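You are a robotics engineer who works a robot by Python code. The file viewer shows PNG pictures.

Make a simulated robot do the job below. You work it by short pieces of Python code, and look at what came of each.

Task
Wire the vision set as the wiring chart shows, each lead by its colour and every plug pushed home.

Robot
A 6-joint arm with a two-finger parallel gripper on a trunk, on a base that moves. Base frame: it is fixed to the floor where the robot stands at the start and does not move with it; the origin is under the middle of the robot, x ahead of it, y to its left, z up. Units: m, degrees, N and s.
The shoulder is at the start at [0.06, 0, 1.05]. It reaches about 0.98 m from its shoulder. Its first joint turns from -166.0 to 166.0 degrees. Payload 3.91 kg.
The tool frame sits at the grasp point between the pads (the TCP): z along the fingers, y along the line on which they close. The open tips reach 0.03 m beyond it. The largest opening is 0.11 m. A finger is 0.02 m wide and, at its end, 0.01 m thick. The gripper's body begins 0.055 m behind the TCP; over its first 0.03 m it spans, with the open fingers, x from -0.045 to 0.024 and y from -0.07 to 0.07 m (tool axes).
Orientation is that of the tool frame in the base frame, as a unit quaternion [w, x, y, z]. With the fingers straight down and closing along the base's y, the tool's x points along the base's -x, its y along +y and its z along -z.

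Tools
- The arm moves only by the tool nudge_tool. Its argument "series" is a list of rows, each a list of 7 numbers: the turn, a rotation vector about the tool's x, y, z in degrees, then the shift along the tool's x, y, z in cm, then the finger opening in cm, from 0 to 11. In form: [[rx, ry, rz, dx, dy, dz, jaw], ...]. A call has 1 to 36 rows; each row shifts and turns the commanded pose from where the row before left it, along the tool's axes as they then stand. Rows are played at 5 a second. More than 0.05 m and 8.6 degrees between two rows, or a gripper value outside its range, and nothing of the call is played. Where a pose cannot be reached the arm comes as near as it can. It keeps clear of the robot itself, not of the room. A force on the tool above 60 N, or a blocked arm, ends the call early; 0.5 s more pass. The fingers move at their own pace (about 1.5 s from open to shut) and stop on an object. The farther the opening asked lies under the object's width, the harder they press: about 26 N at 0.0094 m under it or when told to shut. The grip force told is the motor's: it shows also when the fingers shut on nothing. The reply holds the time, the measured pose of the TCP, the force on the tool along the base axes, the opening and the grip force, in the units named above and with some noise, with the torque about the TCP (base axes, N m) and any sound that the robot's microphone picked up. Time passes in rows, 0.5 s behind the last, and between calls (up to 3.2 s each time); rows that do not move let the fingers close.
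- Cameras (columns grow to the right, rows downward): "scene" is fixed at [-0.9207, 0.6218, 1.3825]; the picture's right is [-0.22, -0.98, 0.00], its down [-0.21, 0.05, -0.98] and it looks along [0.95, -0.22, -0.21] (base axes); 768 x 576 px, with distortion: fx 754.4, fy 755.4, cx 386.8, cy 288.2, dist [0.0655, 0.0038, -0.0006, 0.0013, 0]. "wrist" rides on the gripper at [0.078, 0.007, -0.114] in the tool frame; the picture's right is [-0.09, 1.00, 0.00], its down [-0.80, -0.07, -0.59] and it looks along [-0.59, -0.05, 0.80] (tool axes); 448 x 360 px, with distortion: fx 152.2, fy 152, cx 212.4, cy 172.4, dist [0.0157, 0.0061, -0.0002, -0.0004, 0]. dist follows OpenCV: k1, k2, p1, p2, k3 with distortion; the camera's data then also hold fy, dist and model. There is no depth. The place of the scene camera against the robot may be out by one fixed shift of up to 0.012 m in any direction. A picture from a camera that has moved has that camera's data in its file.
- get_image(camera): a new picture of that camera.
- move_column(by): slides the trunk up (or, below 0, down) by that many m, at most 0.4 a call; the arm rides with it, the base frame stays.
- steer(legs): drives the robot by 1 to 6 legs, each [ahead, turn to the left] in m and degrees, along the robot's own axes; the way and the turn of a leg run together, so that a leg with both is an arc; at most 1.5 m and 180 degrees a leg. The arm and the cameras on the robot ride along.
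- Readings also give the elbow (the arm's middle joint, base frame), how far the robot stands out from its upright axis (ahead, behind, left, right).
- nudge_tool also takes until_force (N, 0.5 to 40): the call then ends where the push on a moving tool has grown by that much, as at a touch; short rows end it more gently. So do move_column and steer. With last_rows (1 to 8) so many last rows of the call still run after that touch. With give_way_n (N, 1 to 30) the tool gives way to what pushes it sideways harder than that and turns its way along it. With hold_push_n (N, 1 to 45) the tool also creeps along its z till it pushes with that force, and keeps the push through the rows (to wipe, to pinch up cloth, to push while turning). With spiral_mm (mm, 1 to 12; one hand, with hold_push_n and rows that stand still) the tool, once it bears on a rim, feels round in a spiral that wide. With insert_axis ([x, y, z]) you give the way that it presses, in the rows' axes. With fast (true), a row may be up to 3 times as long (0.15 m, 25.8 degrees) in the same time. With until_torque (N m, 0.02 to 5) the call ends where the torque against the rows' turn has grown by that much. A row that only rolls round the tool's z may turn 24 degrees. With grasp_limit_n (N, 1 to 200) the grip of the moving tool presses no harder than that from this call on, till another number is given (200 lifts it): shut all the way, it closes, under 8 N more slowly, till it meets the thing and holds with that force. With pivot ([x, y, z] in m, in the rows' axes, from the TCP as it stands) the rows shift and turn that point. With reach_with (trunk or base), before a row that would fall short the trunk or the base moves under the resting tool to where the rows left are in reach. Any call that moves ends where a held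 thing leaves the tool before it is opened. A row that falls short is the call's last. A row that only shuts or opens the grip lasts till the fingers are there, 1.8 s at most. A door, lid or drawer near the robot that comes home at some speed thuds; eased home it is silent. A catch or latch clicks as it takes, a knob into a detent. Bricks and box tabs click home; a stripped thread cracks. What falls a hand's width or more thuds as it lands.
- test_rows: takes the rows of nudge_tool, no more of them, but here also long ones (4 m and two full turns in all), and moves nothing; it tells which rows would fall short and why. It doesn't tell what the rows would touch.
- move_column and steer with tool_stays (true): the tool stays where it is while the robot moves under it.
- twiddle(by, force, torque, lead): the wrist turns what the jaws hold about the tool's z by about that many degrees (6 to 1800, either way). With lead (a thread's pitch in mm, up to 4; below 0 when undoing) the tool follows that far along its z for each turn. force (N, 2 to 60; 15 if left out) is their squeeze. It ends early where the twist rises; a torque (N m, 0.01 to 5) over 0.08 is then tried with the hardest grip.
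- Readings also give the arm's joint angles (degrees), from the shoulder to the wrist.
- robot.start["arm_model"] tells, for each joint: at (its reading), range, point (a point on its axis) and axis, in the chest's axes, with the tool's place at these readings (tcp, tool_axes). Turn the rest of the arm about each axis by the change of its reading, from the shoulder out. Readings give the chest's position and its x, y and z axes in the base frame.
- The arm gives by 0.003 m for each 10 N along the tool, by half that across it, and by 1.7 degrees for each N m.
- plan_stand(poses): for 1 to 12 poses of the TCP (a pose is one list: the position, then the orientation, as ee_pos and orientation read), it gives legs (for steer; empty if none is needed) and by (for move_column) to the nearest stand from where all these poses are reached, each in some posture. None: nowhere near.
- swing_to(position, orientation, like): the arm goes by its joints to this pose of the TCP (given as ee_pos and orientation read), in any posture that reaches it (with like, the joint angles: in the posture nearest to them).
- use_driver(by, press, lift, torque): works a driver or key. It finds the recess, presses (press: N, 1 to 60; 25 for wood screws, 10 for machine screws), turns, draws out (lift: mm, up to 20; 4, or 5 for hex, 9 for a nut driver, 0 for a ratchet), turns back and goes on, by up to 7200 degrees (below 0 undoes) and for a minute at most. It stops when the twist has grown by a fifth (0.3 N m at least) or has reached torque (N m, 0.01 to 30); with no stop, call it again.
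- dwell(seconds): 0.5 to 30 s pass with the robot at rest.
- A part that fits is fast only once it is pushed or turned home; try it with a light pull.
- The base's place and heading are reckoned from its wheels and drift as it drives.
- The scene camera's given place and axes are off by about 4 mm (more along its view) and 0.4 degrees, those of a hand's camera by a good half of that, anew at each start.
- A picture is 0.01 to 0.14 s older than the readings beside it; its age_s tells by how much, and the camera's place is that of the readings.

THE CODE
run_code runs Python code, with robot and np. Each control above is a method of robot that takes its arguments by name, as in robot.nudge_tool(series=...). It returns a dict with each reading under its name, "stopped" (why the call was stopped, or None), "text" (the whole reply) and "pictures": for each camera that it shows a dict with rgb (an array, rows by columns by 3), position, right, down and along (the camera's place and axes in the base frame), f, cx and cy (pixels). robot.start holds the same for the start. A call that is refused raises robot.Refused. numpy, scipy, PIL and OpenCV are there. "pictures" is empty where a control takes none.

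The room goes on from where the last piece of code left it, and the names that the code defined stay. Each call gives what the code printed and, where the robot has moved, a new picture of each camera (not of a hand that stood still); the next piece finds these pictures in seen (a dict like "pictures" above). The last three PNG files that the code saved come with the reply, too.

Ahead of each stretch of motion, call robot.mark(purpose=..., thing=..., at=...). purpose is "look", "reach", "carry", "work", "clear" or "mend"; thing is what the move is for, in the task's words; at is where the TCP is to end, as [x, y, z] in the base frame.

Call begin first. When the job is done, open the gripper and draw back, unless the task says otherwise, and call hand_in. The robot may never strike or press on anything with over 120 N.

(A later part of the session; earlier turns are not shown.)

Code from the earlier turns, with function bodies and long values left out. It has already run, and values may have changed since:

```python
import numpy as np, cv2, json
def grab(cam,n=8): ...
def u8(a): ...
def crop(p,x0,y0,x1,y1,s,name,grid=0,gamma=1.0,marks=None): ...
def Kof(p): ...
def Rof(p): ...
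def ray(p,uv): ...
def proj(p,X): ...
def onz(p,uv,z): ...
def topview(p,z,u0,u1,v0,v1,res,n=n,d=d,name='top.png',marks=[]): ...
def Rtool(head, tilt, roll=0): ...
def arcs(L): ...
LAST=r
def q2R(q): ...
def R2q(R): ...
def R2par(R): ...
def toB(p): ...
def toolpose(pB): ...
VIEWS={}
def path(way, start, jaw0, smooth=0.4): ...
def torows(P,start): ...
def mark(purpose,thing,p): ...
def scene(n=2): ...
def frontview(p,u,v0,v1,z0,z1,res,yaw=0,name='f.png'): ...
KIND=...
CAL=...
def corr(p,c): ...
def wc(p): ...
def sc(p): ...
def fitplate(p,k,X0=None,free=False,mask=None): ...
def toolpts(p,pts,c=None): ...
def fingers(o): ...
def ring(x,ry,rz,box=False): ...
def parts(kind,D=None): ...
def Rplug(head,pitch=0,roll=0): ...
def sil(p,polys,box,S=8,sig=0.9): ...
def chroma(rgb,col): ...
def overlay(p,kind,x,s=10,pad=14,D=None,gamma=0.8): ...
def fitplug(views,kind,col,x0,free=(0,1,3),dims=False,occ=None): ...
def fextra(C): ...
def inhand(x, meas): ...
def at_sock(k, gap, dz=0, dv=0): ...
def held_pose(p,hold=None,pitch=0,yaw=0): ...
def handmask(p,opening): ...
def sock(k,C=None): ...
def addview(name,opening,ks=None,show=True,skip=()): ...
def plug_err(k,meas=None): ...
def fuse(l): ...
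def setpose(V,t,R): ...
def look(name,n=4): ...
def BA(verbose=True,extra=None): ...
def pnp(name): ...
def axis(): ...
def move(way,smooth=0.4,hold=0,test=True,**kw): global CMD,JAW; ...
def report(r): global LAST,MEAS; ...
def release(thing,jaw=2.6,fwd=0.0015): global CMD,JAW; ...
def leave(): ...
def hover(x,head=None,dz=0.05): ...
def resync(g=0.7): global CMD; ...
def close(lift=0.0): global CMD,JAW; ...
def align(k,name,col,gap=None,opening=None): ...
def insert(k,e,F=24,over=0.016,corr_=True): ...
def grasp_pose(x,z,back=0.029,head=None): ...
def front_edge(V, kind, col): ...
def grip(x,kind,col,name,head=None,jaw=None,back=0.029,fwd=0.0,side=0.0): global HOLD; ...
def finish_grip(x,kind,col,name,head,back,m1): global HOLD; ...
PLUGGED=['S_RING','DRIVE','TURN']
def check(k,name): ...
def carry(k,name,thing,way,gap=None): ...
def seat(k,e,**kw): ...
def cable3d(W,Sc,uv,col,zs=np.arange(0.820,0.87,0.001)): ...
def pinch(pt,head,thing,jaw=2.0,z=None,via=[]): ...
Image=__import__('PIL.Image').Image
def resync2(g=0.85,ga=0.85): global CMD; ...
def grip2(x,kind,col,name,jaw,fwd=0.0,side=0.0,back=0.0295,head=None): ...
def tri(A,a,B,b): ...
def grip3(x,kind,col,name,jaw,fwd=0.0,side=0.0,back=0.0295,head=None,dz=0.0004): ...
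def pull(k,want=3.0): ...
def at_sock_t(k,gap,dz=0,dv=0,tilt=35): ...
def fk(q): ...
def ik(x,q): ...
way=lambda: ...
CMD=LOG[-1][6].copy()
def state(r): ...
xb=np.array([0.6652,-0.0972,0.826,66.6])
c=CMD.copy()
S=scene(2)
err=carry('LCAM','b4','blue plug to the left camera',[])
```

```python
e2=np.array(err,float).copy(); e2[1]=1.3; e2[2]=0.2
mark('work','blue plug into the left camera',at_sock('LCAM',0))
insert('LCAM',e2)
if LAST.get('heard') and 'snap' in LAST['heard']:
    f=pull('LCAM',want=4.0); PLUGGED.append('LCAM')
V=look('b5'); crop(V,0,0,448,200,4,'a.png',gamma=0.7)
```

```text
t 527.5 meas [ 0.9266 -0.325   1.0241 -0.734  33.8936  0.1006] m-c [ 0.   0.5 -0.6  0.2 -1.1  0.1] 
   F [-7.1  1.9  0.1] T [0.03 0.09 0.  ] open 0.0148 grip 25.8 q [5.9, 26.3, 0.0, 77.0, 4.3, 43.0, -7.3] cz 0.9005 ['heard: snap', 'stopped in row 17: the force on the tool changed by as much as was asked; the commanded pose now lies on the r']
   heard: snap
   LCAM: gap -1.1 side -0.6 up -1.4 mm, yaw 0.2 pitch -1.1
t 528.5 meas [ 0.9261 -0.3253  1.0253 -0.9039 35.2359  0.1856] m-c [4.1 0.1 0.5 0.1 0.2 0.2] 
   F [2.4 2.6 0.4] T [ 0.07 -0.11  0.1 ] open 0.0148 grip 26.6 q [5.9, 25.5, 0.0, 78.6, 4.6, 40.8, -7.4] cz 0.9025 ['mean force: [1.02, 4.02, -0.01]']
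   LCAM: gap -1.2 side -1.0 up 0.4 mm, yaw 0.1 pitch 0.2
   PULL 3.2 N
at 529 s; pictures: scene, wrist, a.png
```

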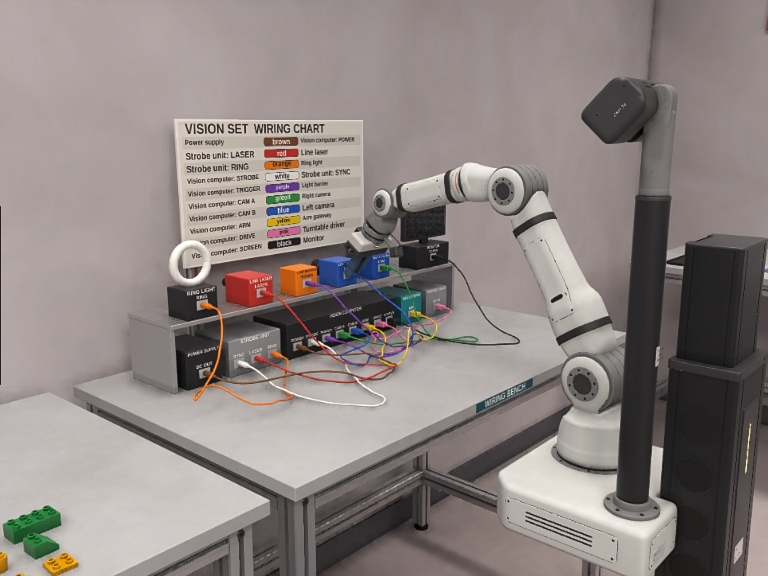

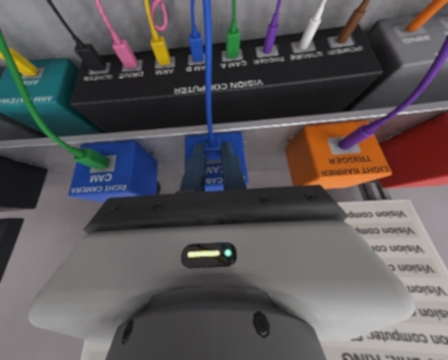

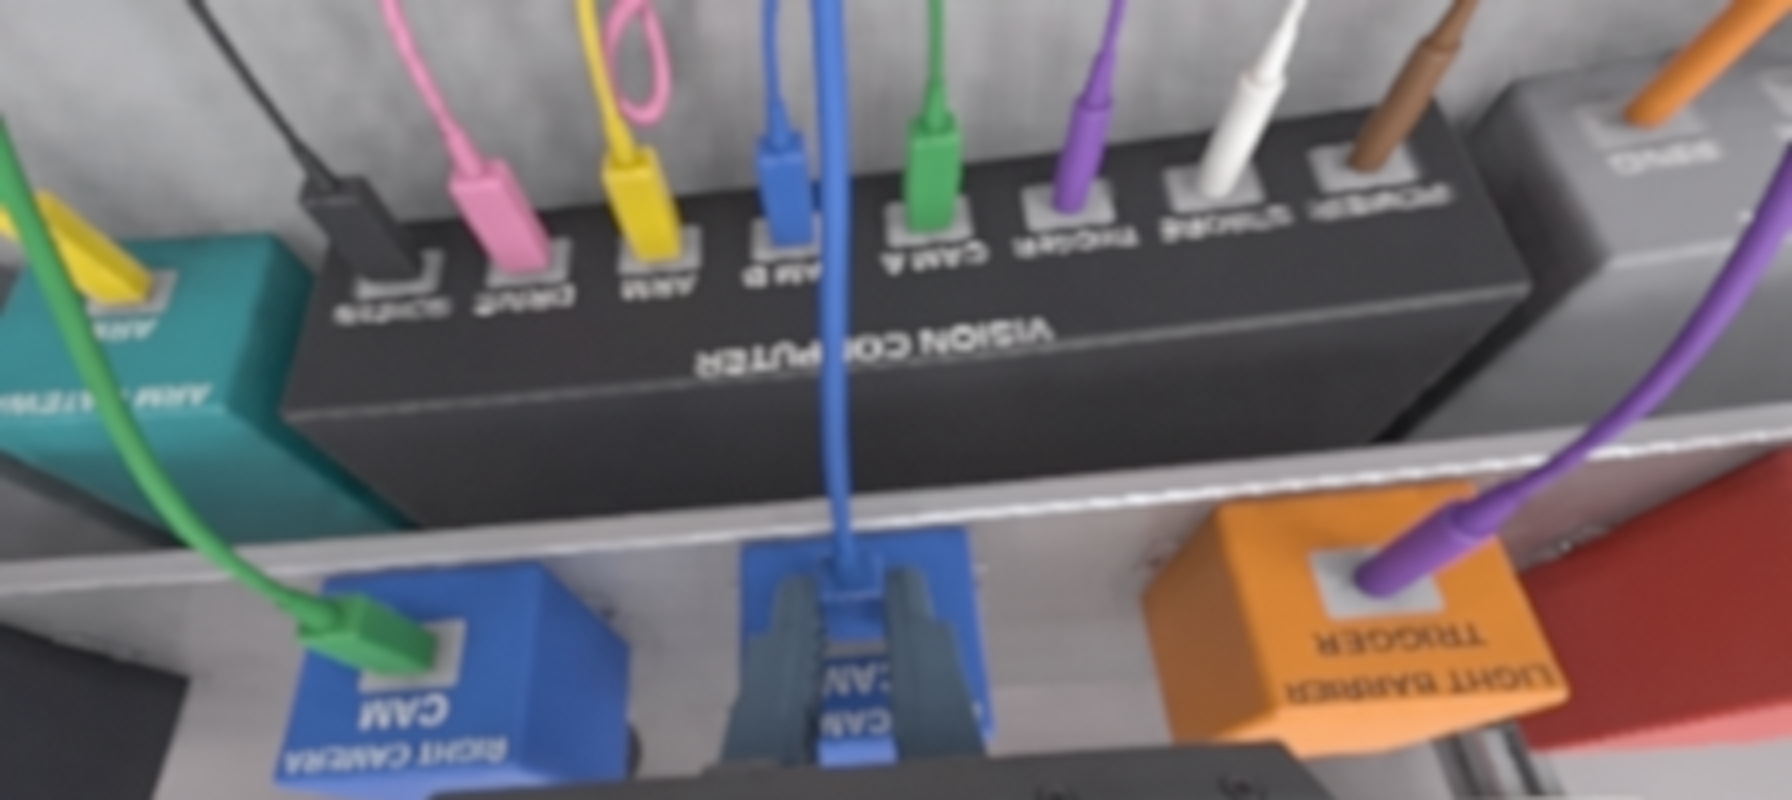

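```python
COL={'DC':'brown','POWER':'brown','S_LASER':'red','LASER':'red','S_RING':'orange','RING':'orange','SYNC':'white','STROBE':'white','TRIGGER':'purple','BARRIER':'purple','CAMA':'green','RCAM':'green','CAMB':'blue','LCAM':'blue','ARM':'yellow','GATE':'yellow','DRIVE':'pink','TURN':'pink','SCREEN':'black','MON':'black'}
def seatview(p,keys,fn,n=5):
    ims=[]
    for k in keys:
        x=np.r_[sock(k),CAL['yaw']]
        o=overlay(p,KIND[k],np.r_[x,0,0],pad=6,gamma=0.7)
        o=cv2.resize(o,(340,340)); cv2.putText(o,k,(5,25),0,0.8,(255,255,0),2); ims.append(o)
    while len(ims)%n: ims.append(np.zeros_like(ims[0]))
    Image.fromarray(np.vstack([np.hstack(ims[i:i+n]) for i in range(0,len(ims),n)])).save(fn)
seatview(wc(V),['POWER','STROBE','TRIGGER','CAMA','CAMB','ARM','DRIVE','SCREEN','RCAM','BARRIER'],'a.png')
seatview(wc(VIEWS['p10']),['S_RING','S_LASER','SYNC','LASER','POWER','STROBE','TRIGGER','CAMA','CAMB','ARM'],'b.png')
```

```text
at 529 s; pictures: a.png, b.png
```

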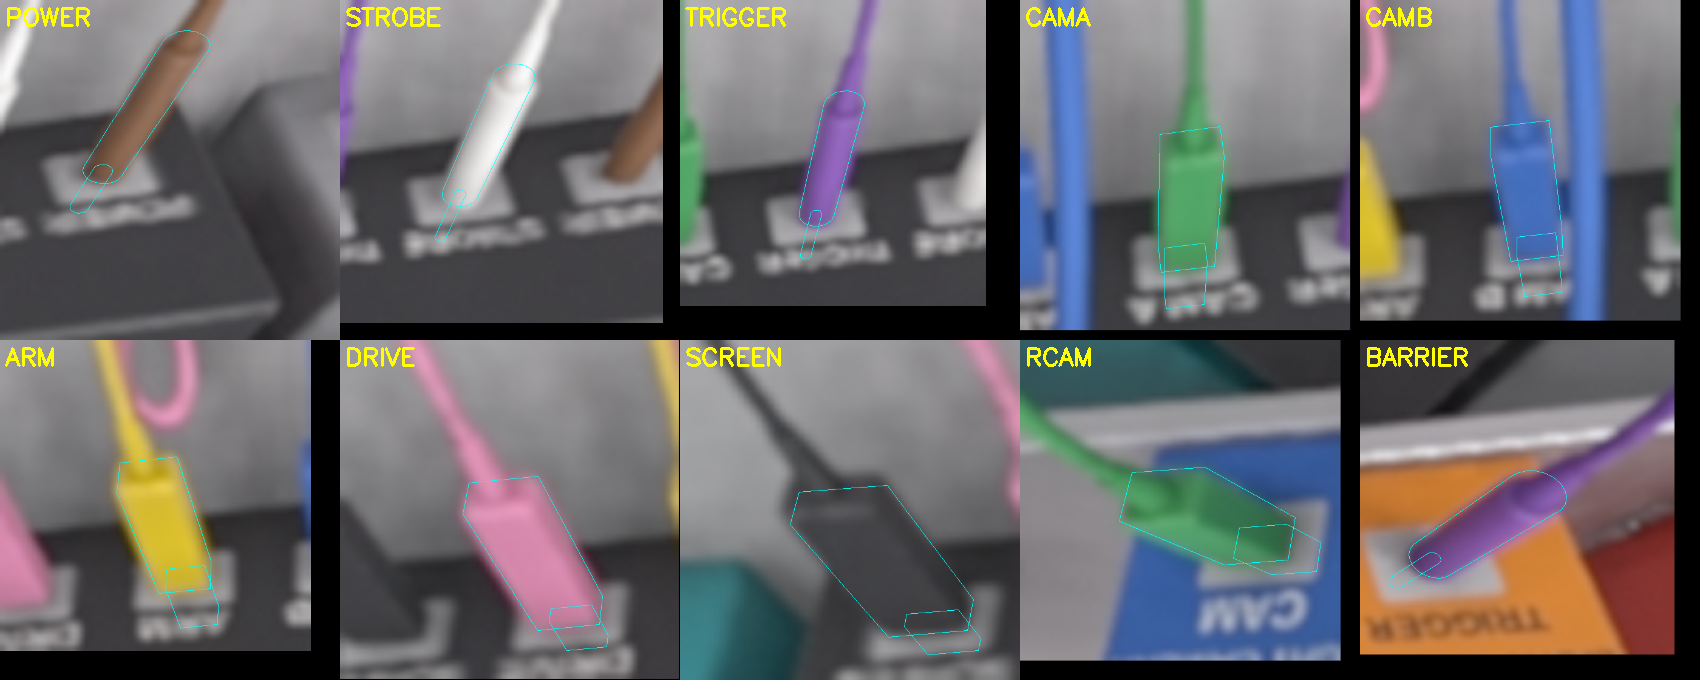

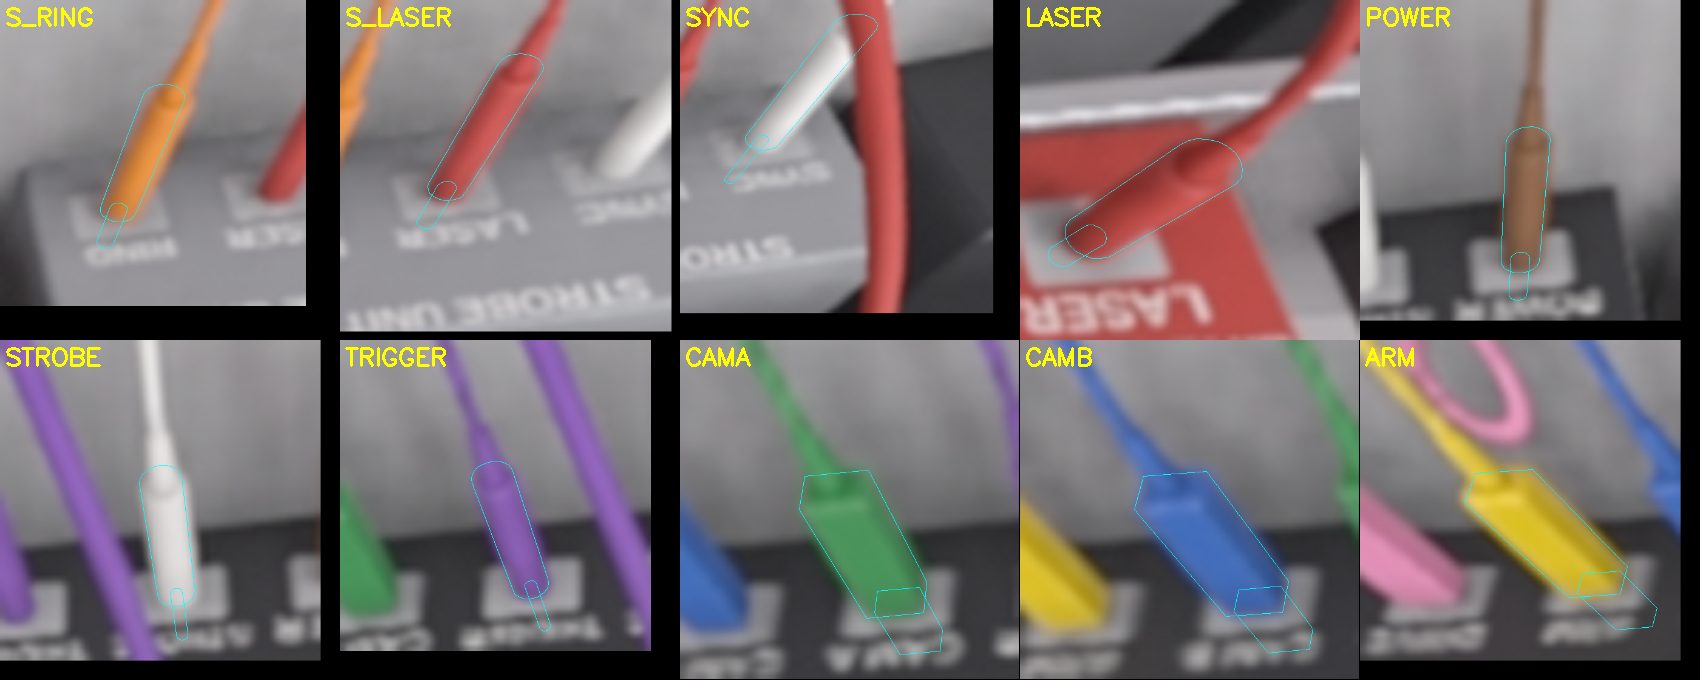

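```python
print(list(VIEWS.keys()))
ims=[]
for n in ('b5','b4','u3','b3'):
    p=wc(VIEWS[n]); uv=np.array(proj(p,sock('SCREEN')+[-0.012,0,0])).ravel()
    x0,y0=int(uv[0])-24,int(uv[1])-24
    ims.append(crop(p,x0,y0,x0+48,y0+48,9,None,gamma=0.45)[:432,:432])
Image.fromarray(np.hstack(ims)).save('a.png')
print(KIND['SCREEN'],KIND['MON'])
```

```text
['W1', 'a1', 'a2', 'a3', 'a4', 'b1', 'b2', 'b3', 'b4', 'b5', 'c1', 'c2', 'c3', 'c4', 'c5', 'd1', 'd2', 'd3', 'd4', 'e1', 'e2', 'e3', 'f1', 'f2', 'f3', 'f4', 'f5', 'f6', 'g1', 'g2', 'g3', 'g4', 'g5', 'h1', 'h2', 'h3', 'i1', 'i2', 'i3', 'j1', 'k0', 'k1', 'k2', 'k3', 'k4', 'k5', 'k6', 'k7', 'l1', 'l2', 'l3', 'm1', 'm2', 'm3', 'n1', 'n2', 'n3', 'n4', 'o1', 'o2', 'o3', 'o4', 'o5', 'p1', 'p2', 'p3', 'p4', 'p5', 'p6', 'p7', 'p8', 'p9', 'p10', 'q1', 'q2', 'q3', 'r1', 'r2', 'r3', 'r4', 'r5', 'r6', 'r7', 'r8', 'r9', 'r10', 'r11', 's1', 's2', 's3', 't1', 't2', 't3', 't4', 't5', 't6', 'u1', 'u2', 'u3']
h h
at 529 s; pictures: a.png
```

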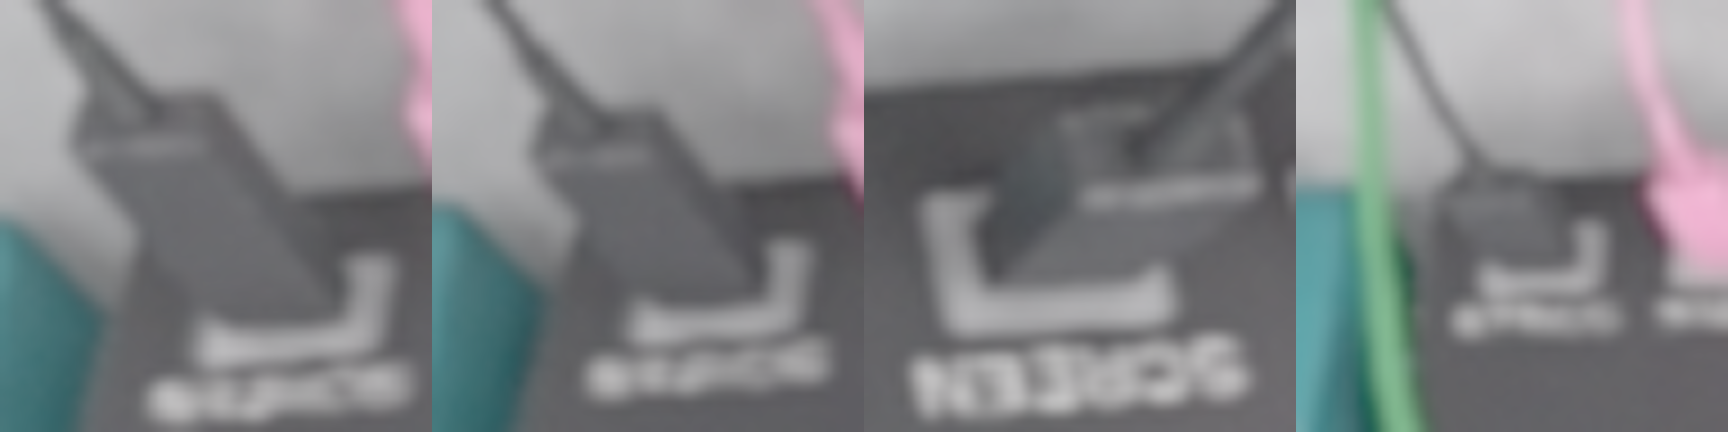

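```python
ims=[];names=[]
for n,Vv in VIEWS.items():
    try: p=wc(Vv)
    except Exception as ex: continue
    s=sock('SCREEN'); d=s-np.array(p['position']); 
    if d@np.array(p['along'])<0.05 or np.linalg.norm(d)>0.3: continue
    uv=np.array(proj(p,s+[-0.012,0,0])).ravel()
    if not(30<uv[0]<420 and 25<uv[1]<185): continue
    o=overlay(p,'h',np.r_[s,CAL['yaw'],0,0],pad=6,gamma=0.5); o=cv2.resize(o,(340,340)); cv2.putText(o,n,(5,25),0,0.8,(255,255,0),2); ims.append(o); names.append(n)
print(names)
n=5
while len(ims)%n: ims.append(np.zeros_like(ims[0]))
Image.fromarray(np.vstack([np.hstack(ims[i:i+n]) for i in range(0,min(len(ims),20),n)])).save('a.png')
if len(ims)>20: Image.fromarray(np.vstack([np.hstack(ims[i:i+n]) for i in range(20,len(ims),n)])).save('b.png')
```

```text
['a2', 'a3', 'a4', 'c3', 'c4', 'c5', 'd4', 'e1', 'e2', 'e3', 'f1', 'f2', 'i3', 'k7', 'n3', 'n4', 's3', 'u3']
at 529 s; pictures: a.png
```

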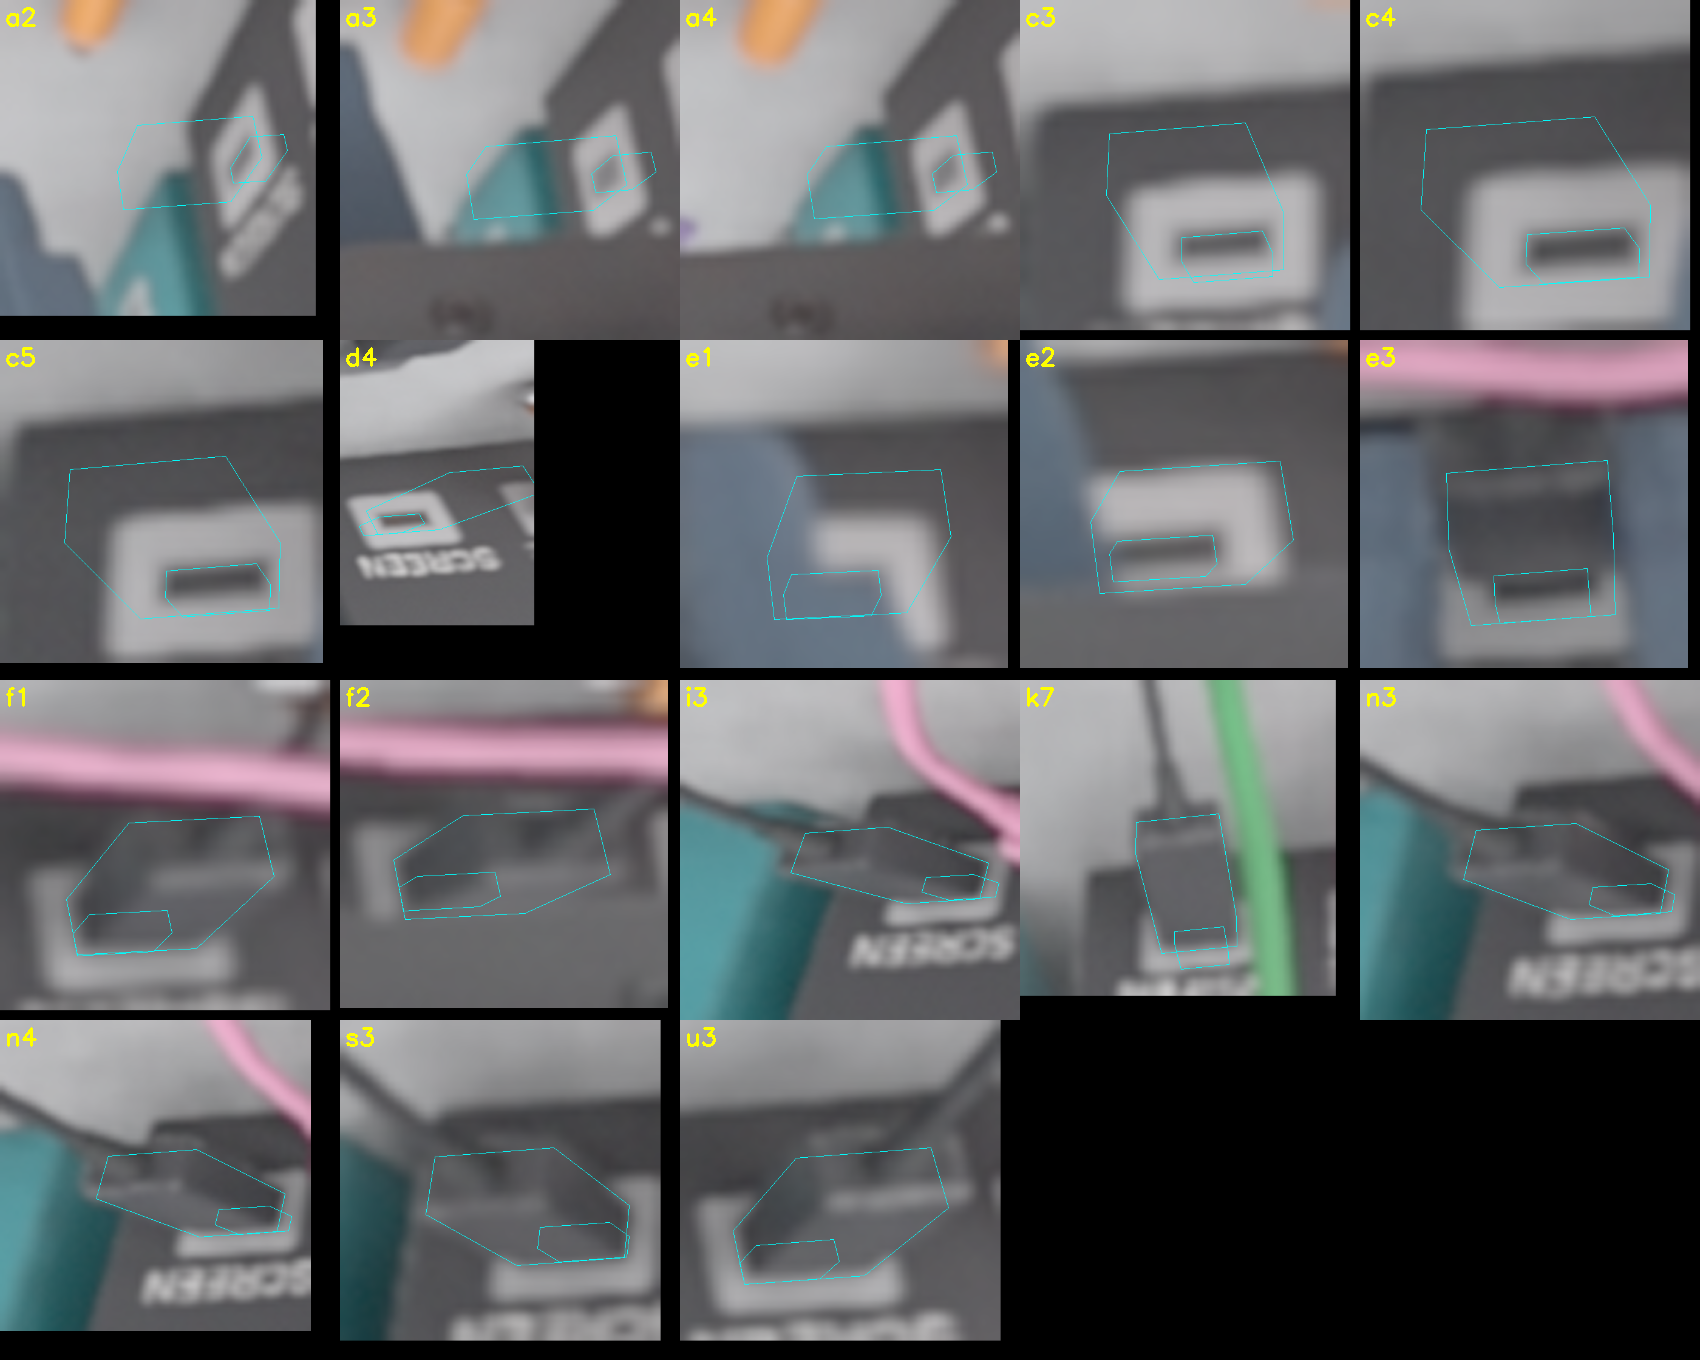

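```python
release('blue plug',2.8,fwd=0.0015); resync2(0.6,0.3)
assert np.linalg.norm(CMD[:3]-[0.925,-0.325,1.025])<0.004
end=np.array([0.68,-0.30,1.17,CAL['yaw'],35,0]); mark('clear','the wired set',end)
r=move([leave(),(end,7.0,0.16)])
V=look('z1'); S=scene(8)
crop(S,160,240,340,420,8,'a.png'); crop(S,300,230,480,370,9,'b.png')
seatview(sc(S),list(COL),'c.png')
```

```text
t 529.2 meas [ 0.9265 -0.3255  1.0251 -0.8846 34.8984 -0.1427] m-c [ 3.   0.   0.3  0.1 -0.1 -0.1] 
   F [ 0.1 -0.7 -0.1] T [-0.01 -0.    0.02] open 0.0282 grip 0.0 q [5.8, 25.7, 0.0, 78.2, 4.0, 41.3, -7.1] cz 0.9024 []
t 532.3 meas [ 0.6799 -0.3006  1.1698 -0.9246 35.0692 -0.0242] m-c [-0.1 -0.6 -0.2  0.1  0.1 -0. ] 
   F [-0.3 -0.1 -1. ] T [0.01 0.   0.02] open 0.0689 grip 0.1 q [5.8, -11.4, 0.0, 101.7, 3.3, 54.8, -5.8] cz 0.9024 []
at 532 s; pictures: scene, wrist, a.png, b.png, c.png
```

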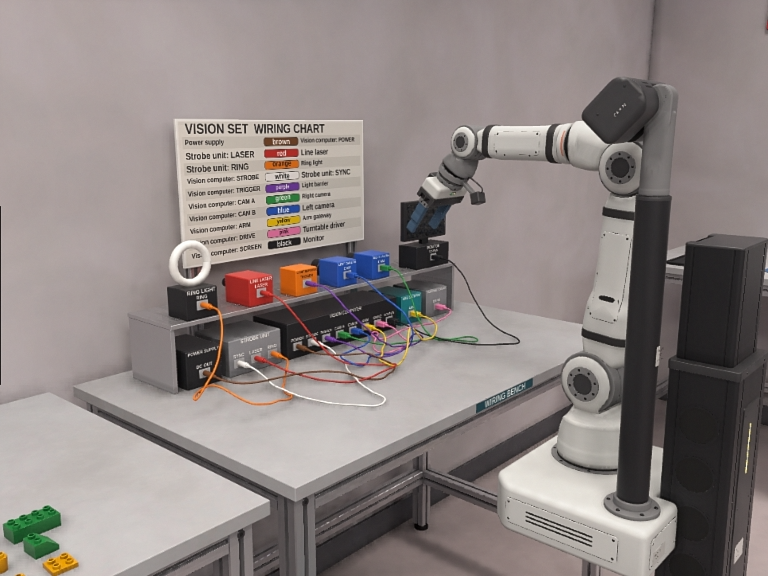

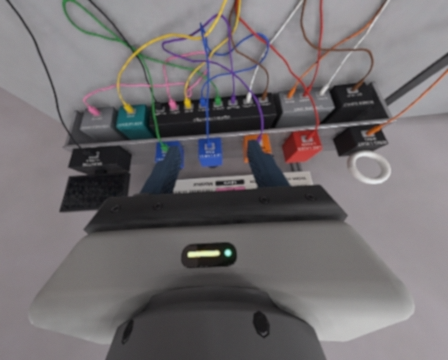

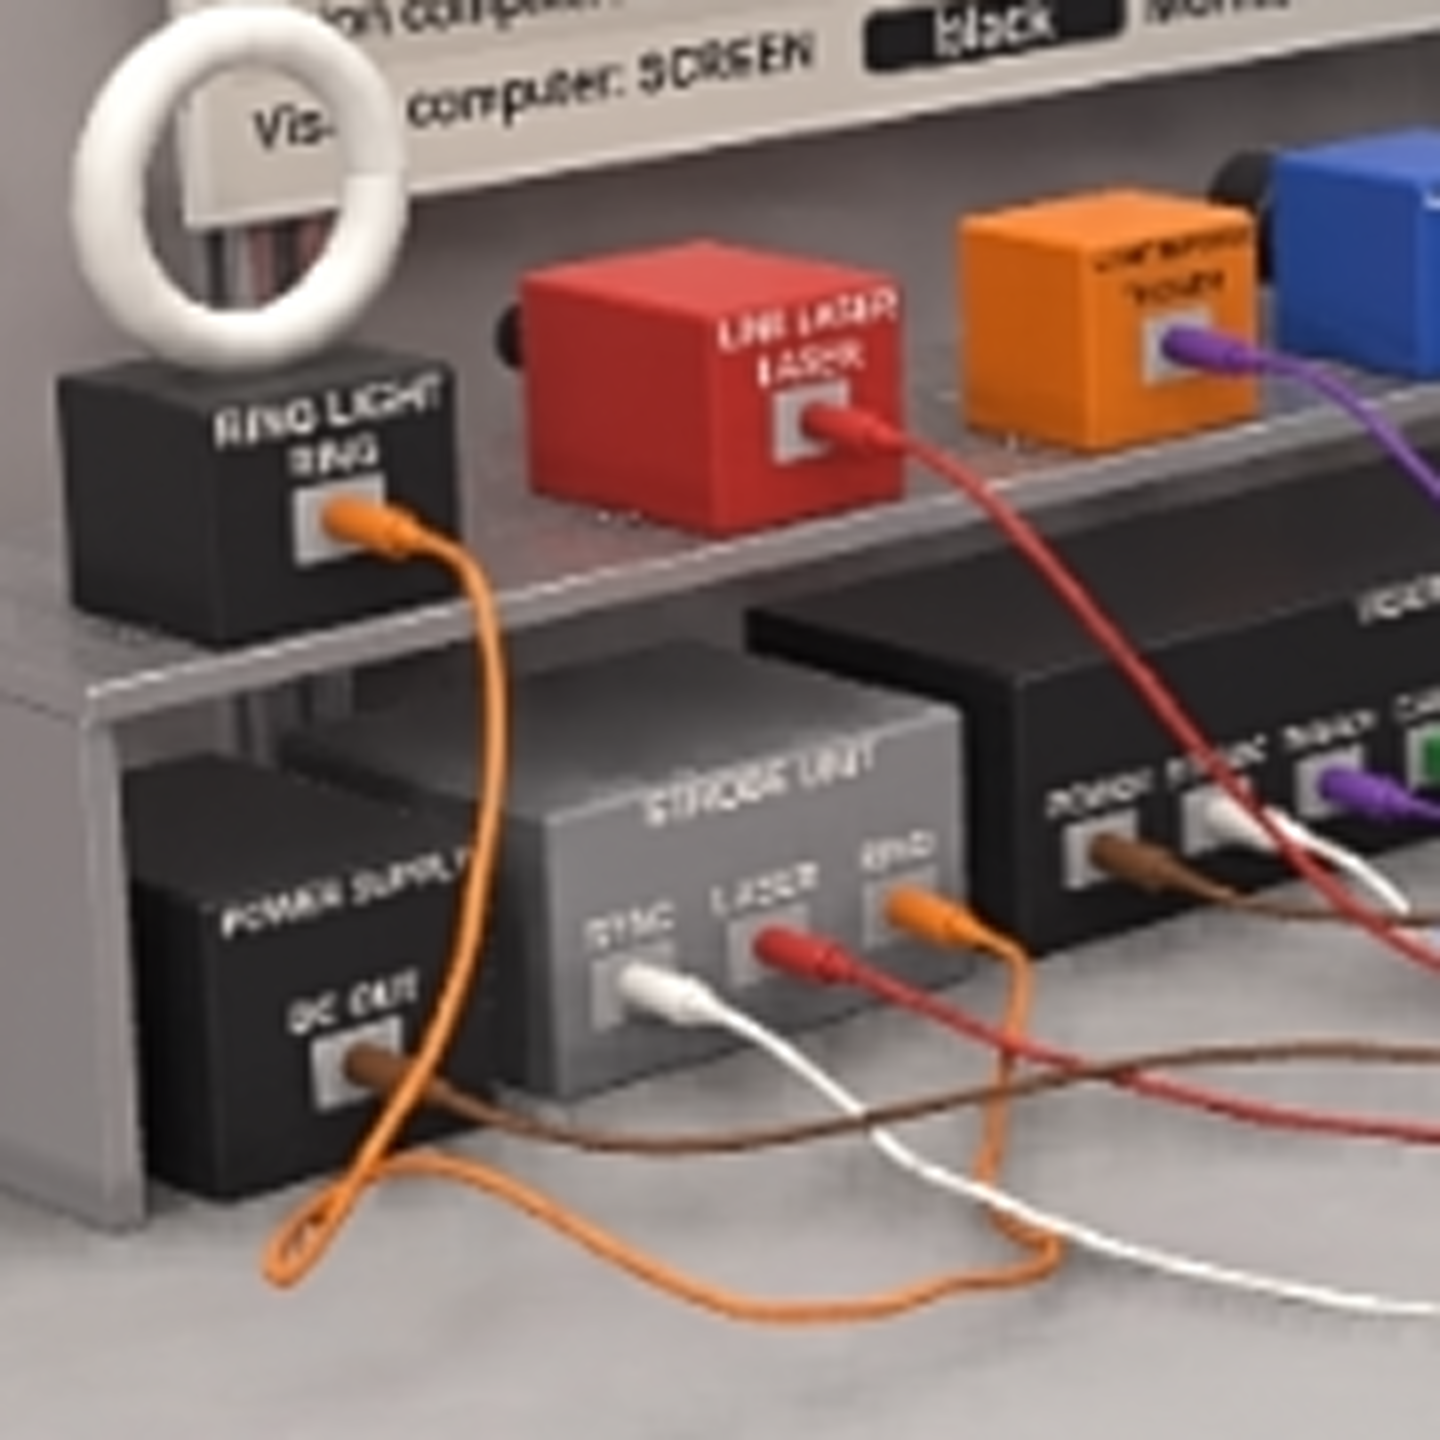

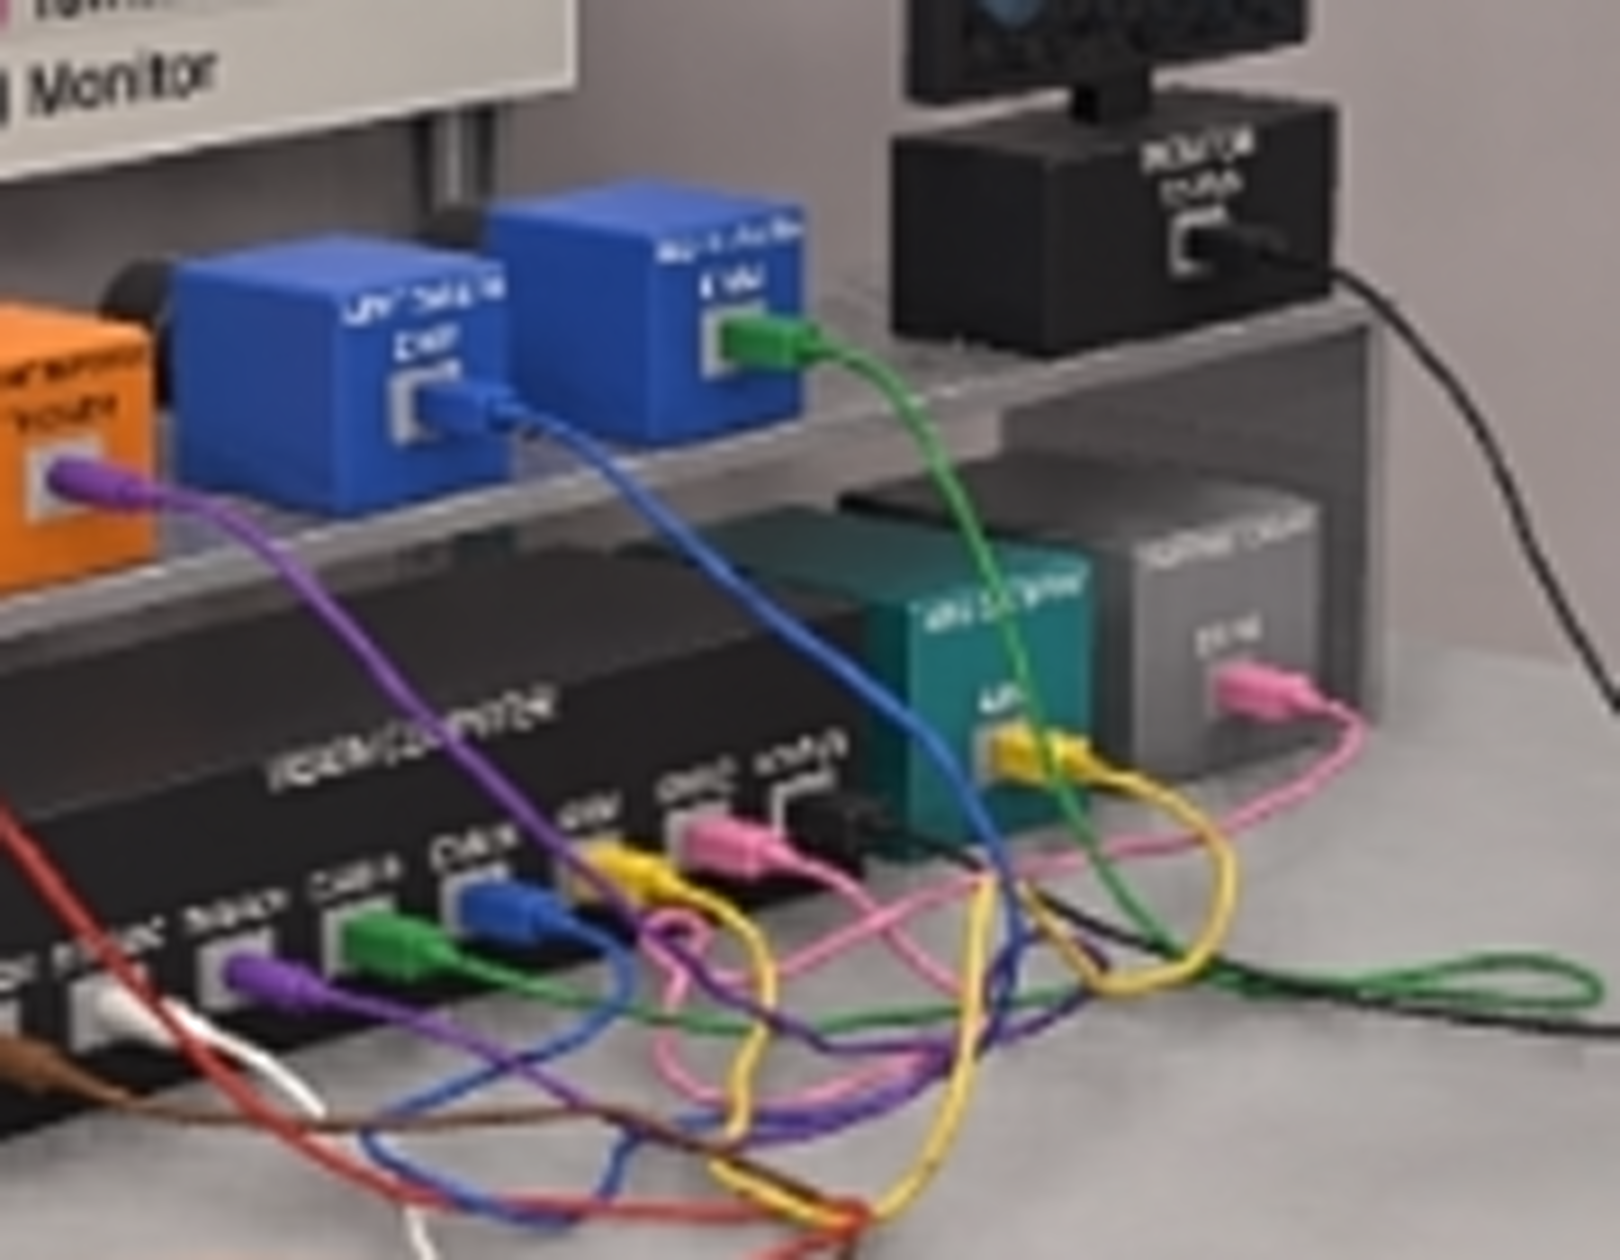

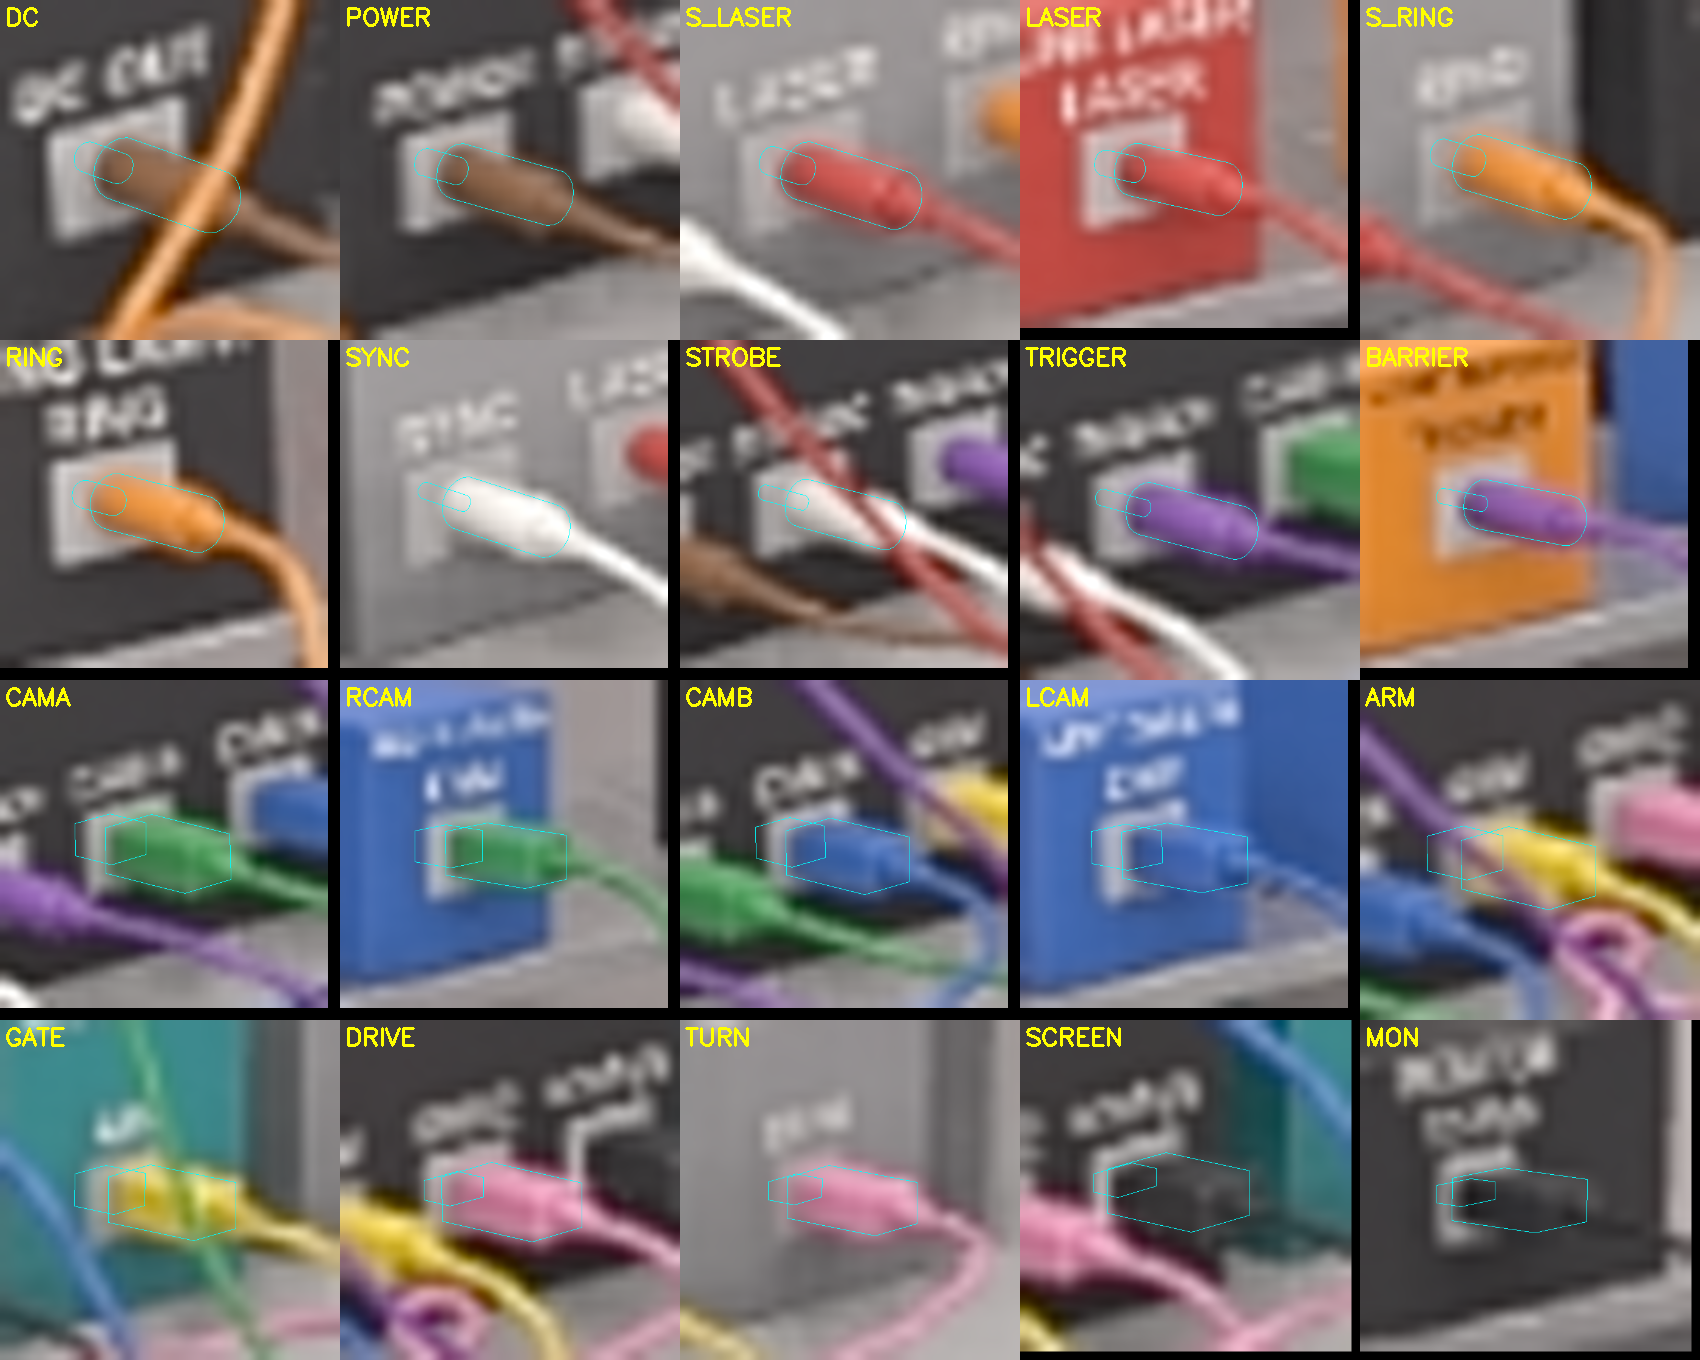

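```python
crop(S,168,112,372,262,7,'a.png')
crop(V,40,20,420,190,4.4,'b.png',gamma=0.8)
print(len(set(PLUGGED)),LAST['opening'])
```

```text
20 0.0689
at 532 s; pictures: a.png, b.png
```

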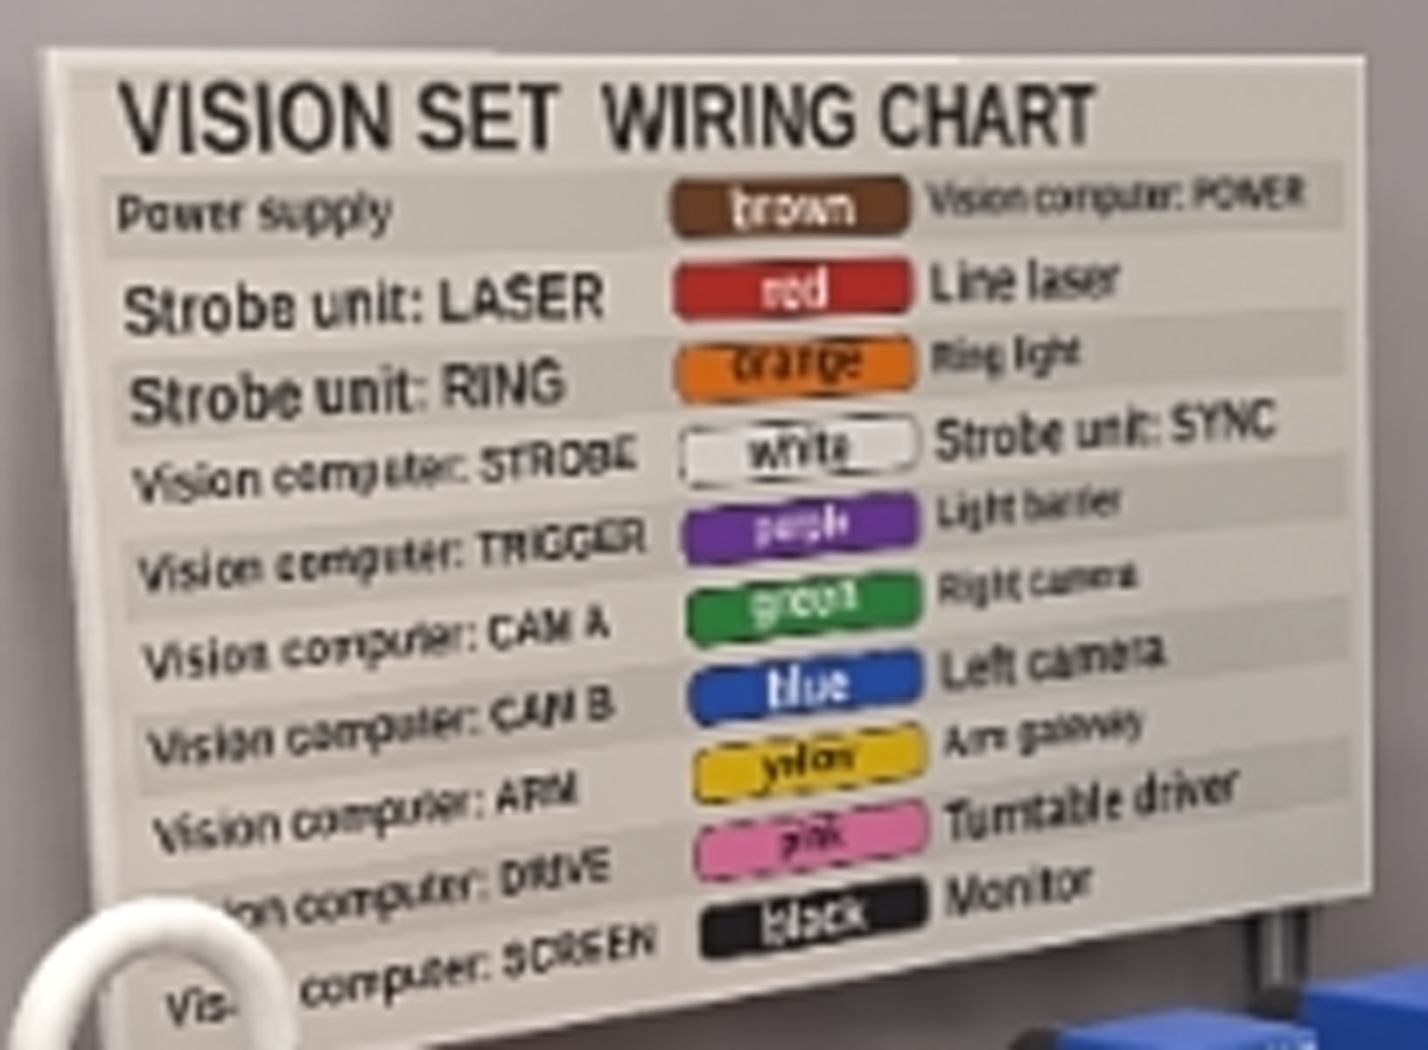

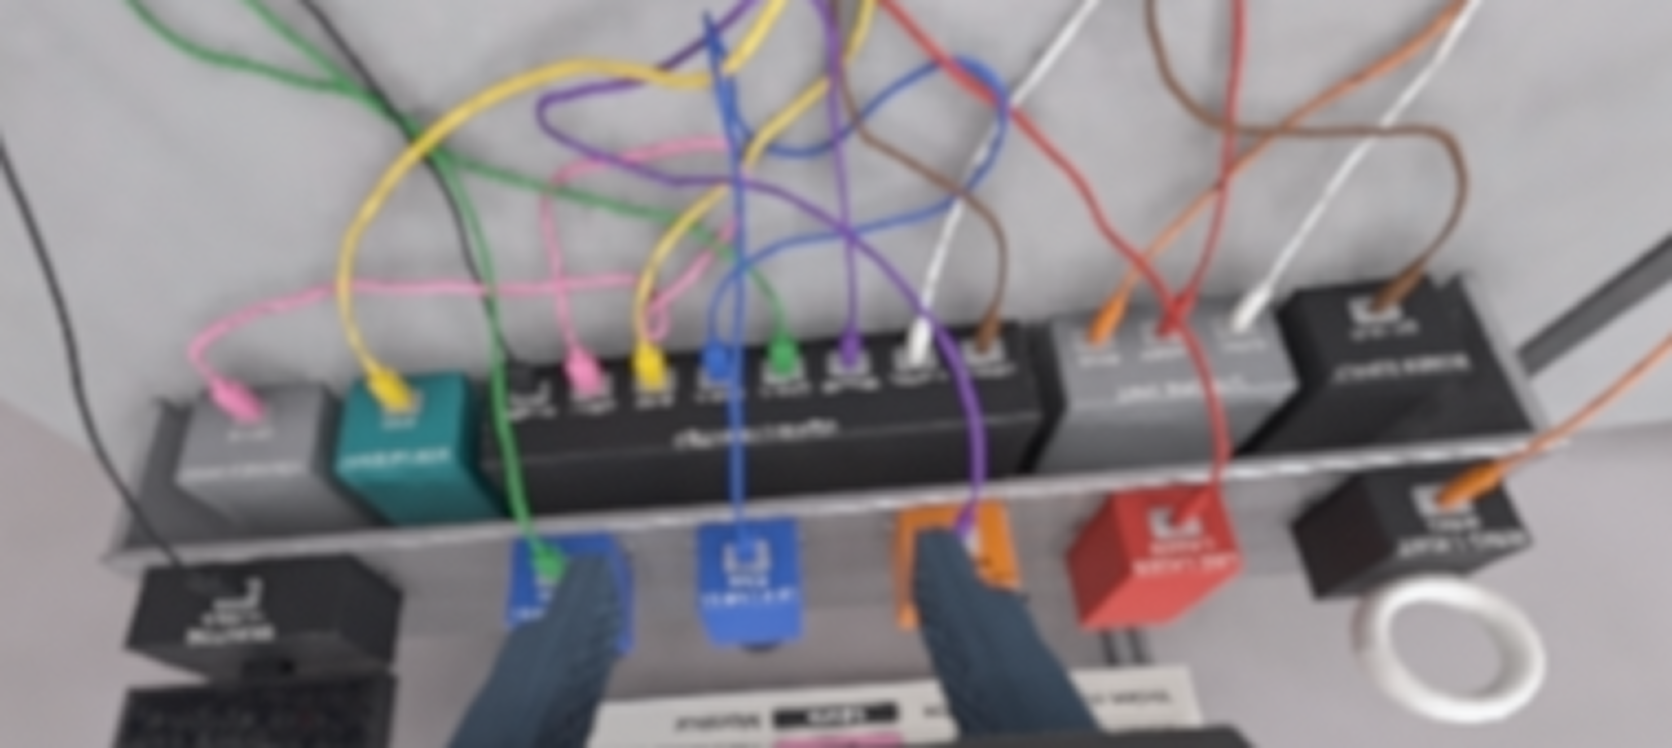

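Request:
hand_in()

```text
Handed in.
```

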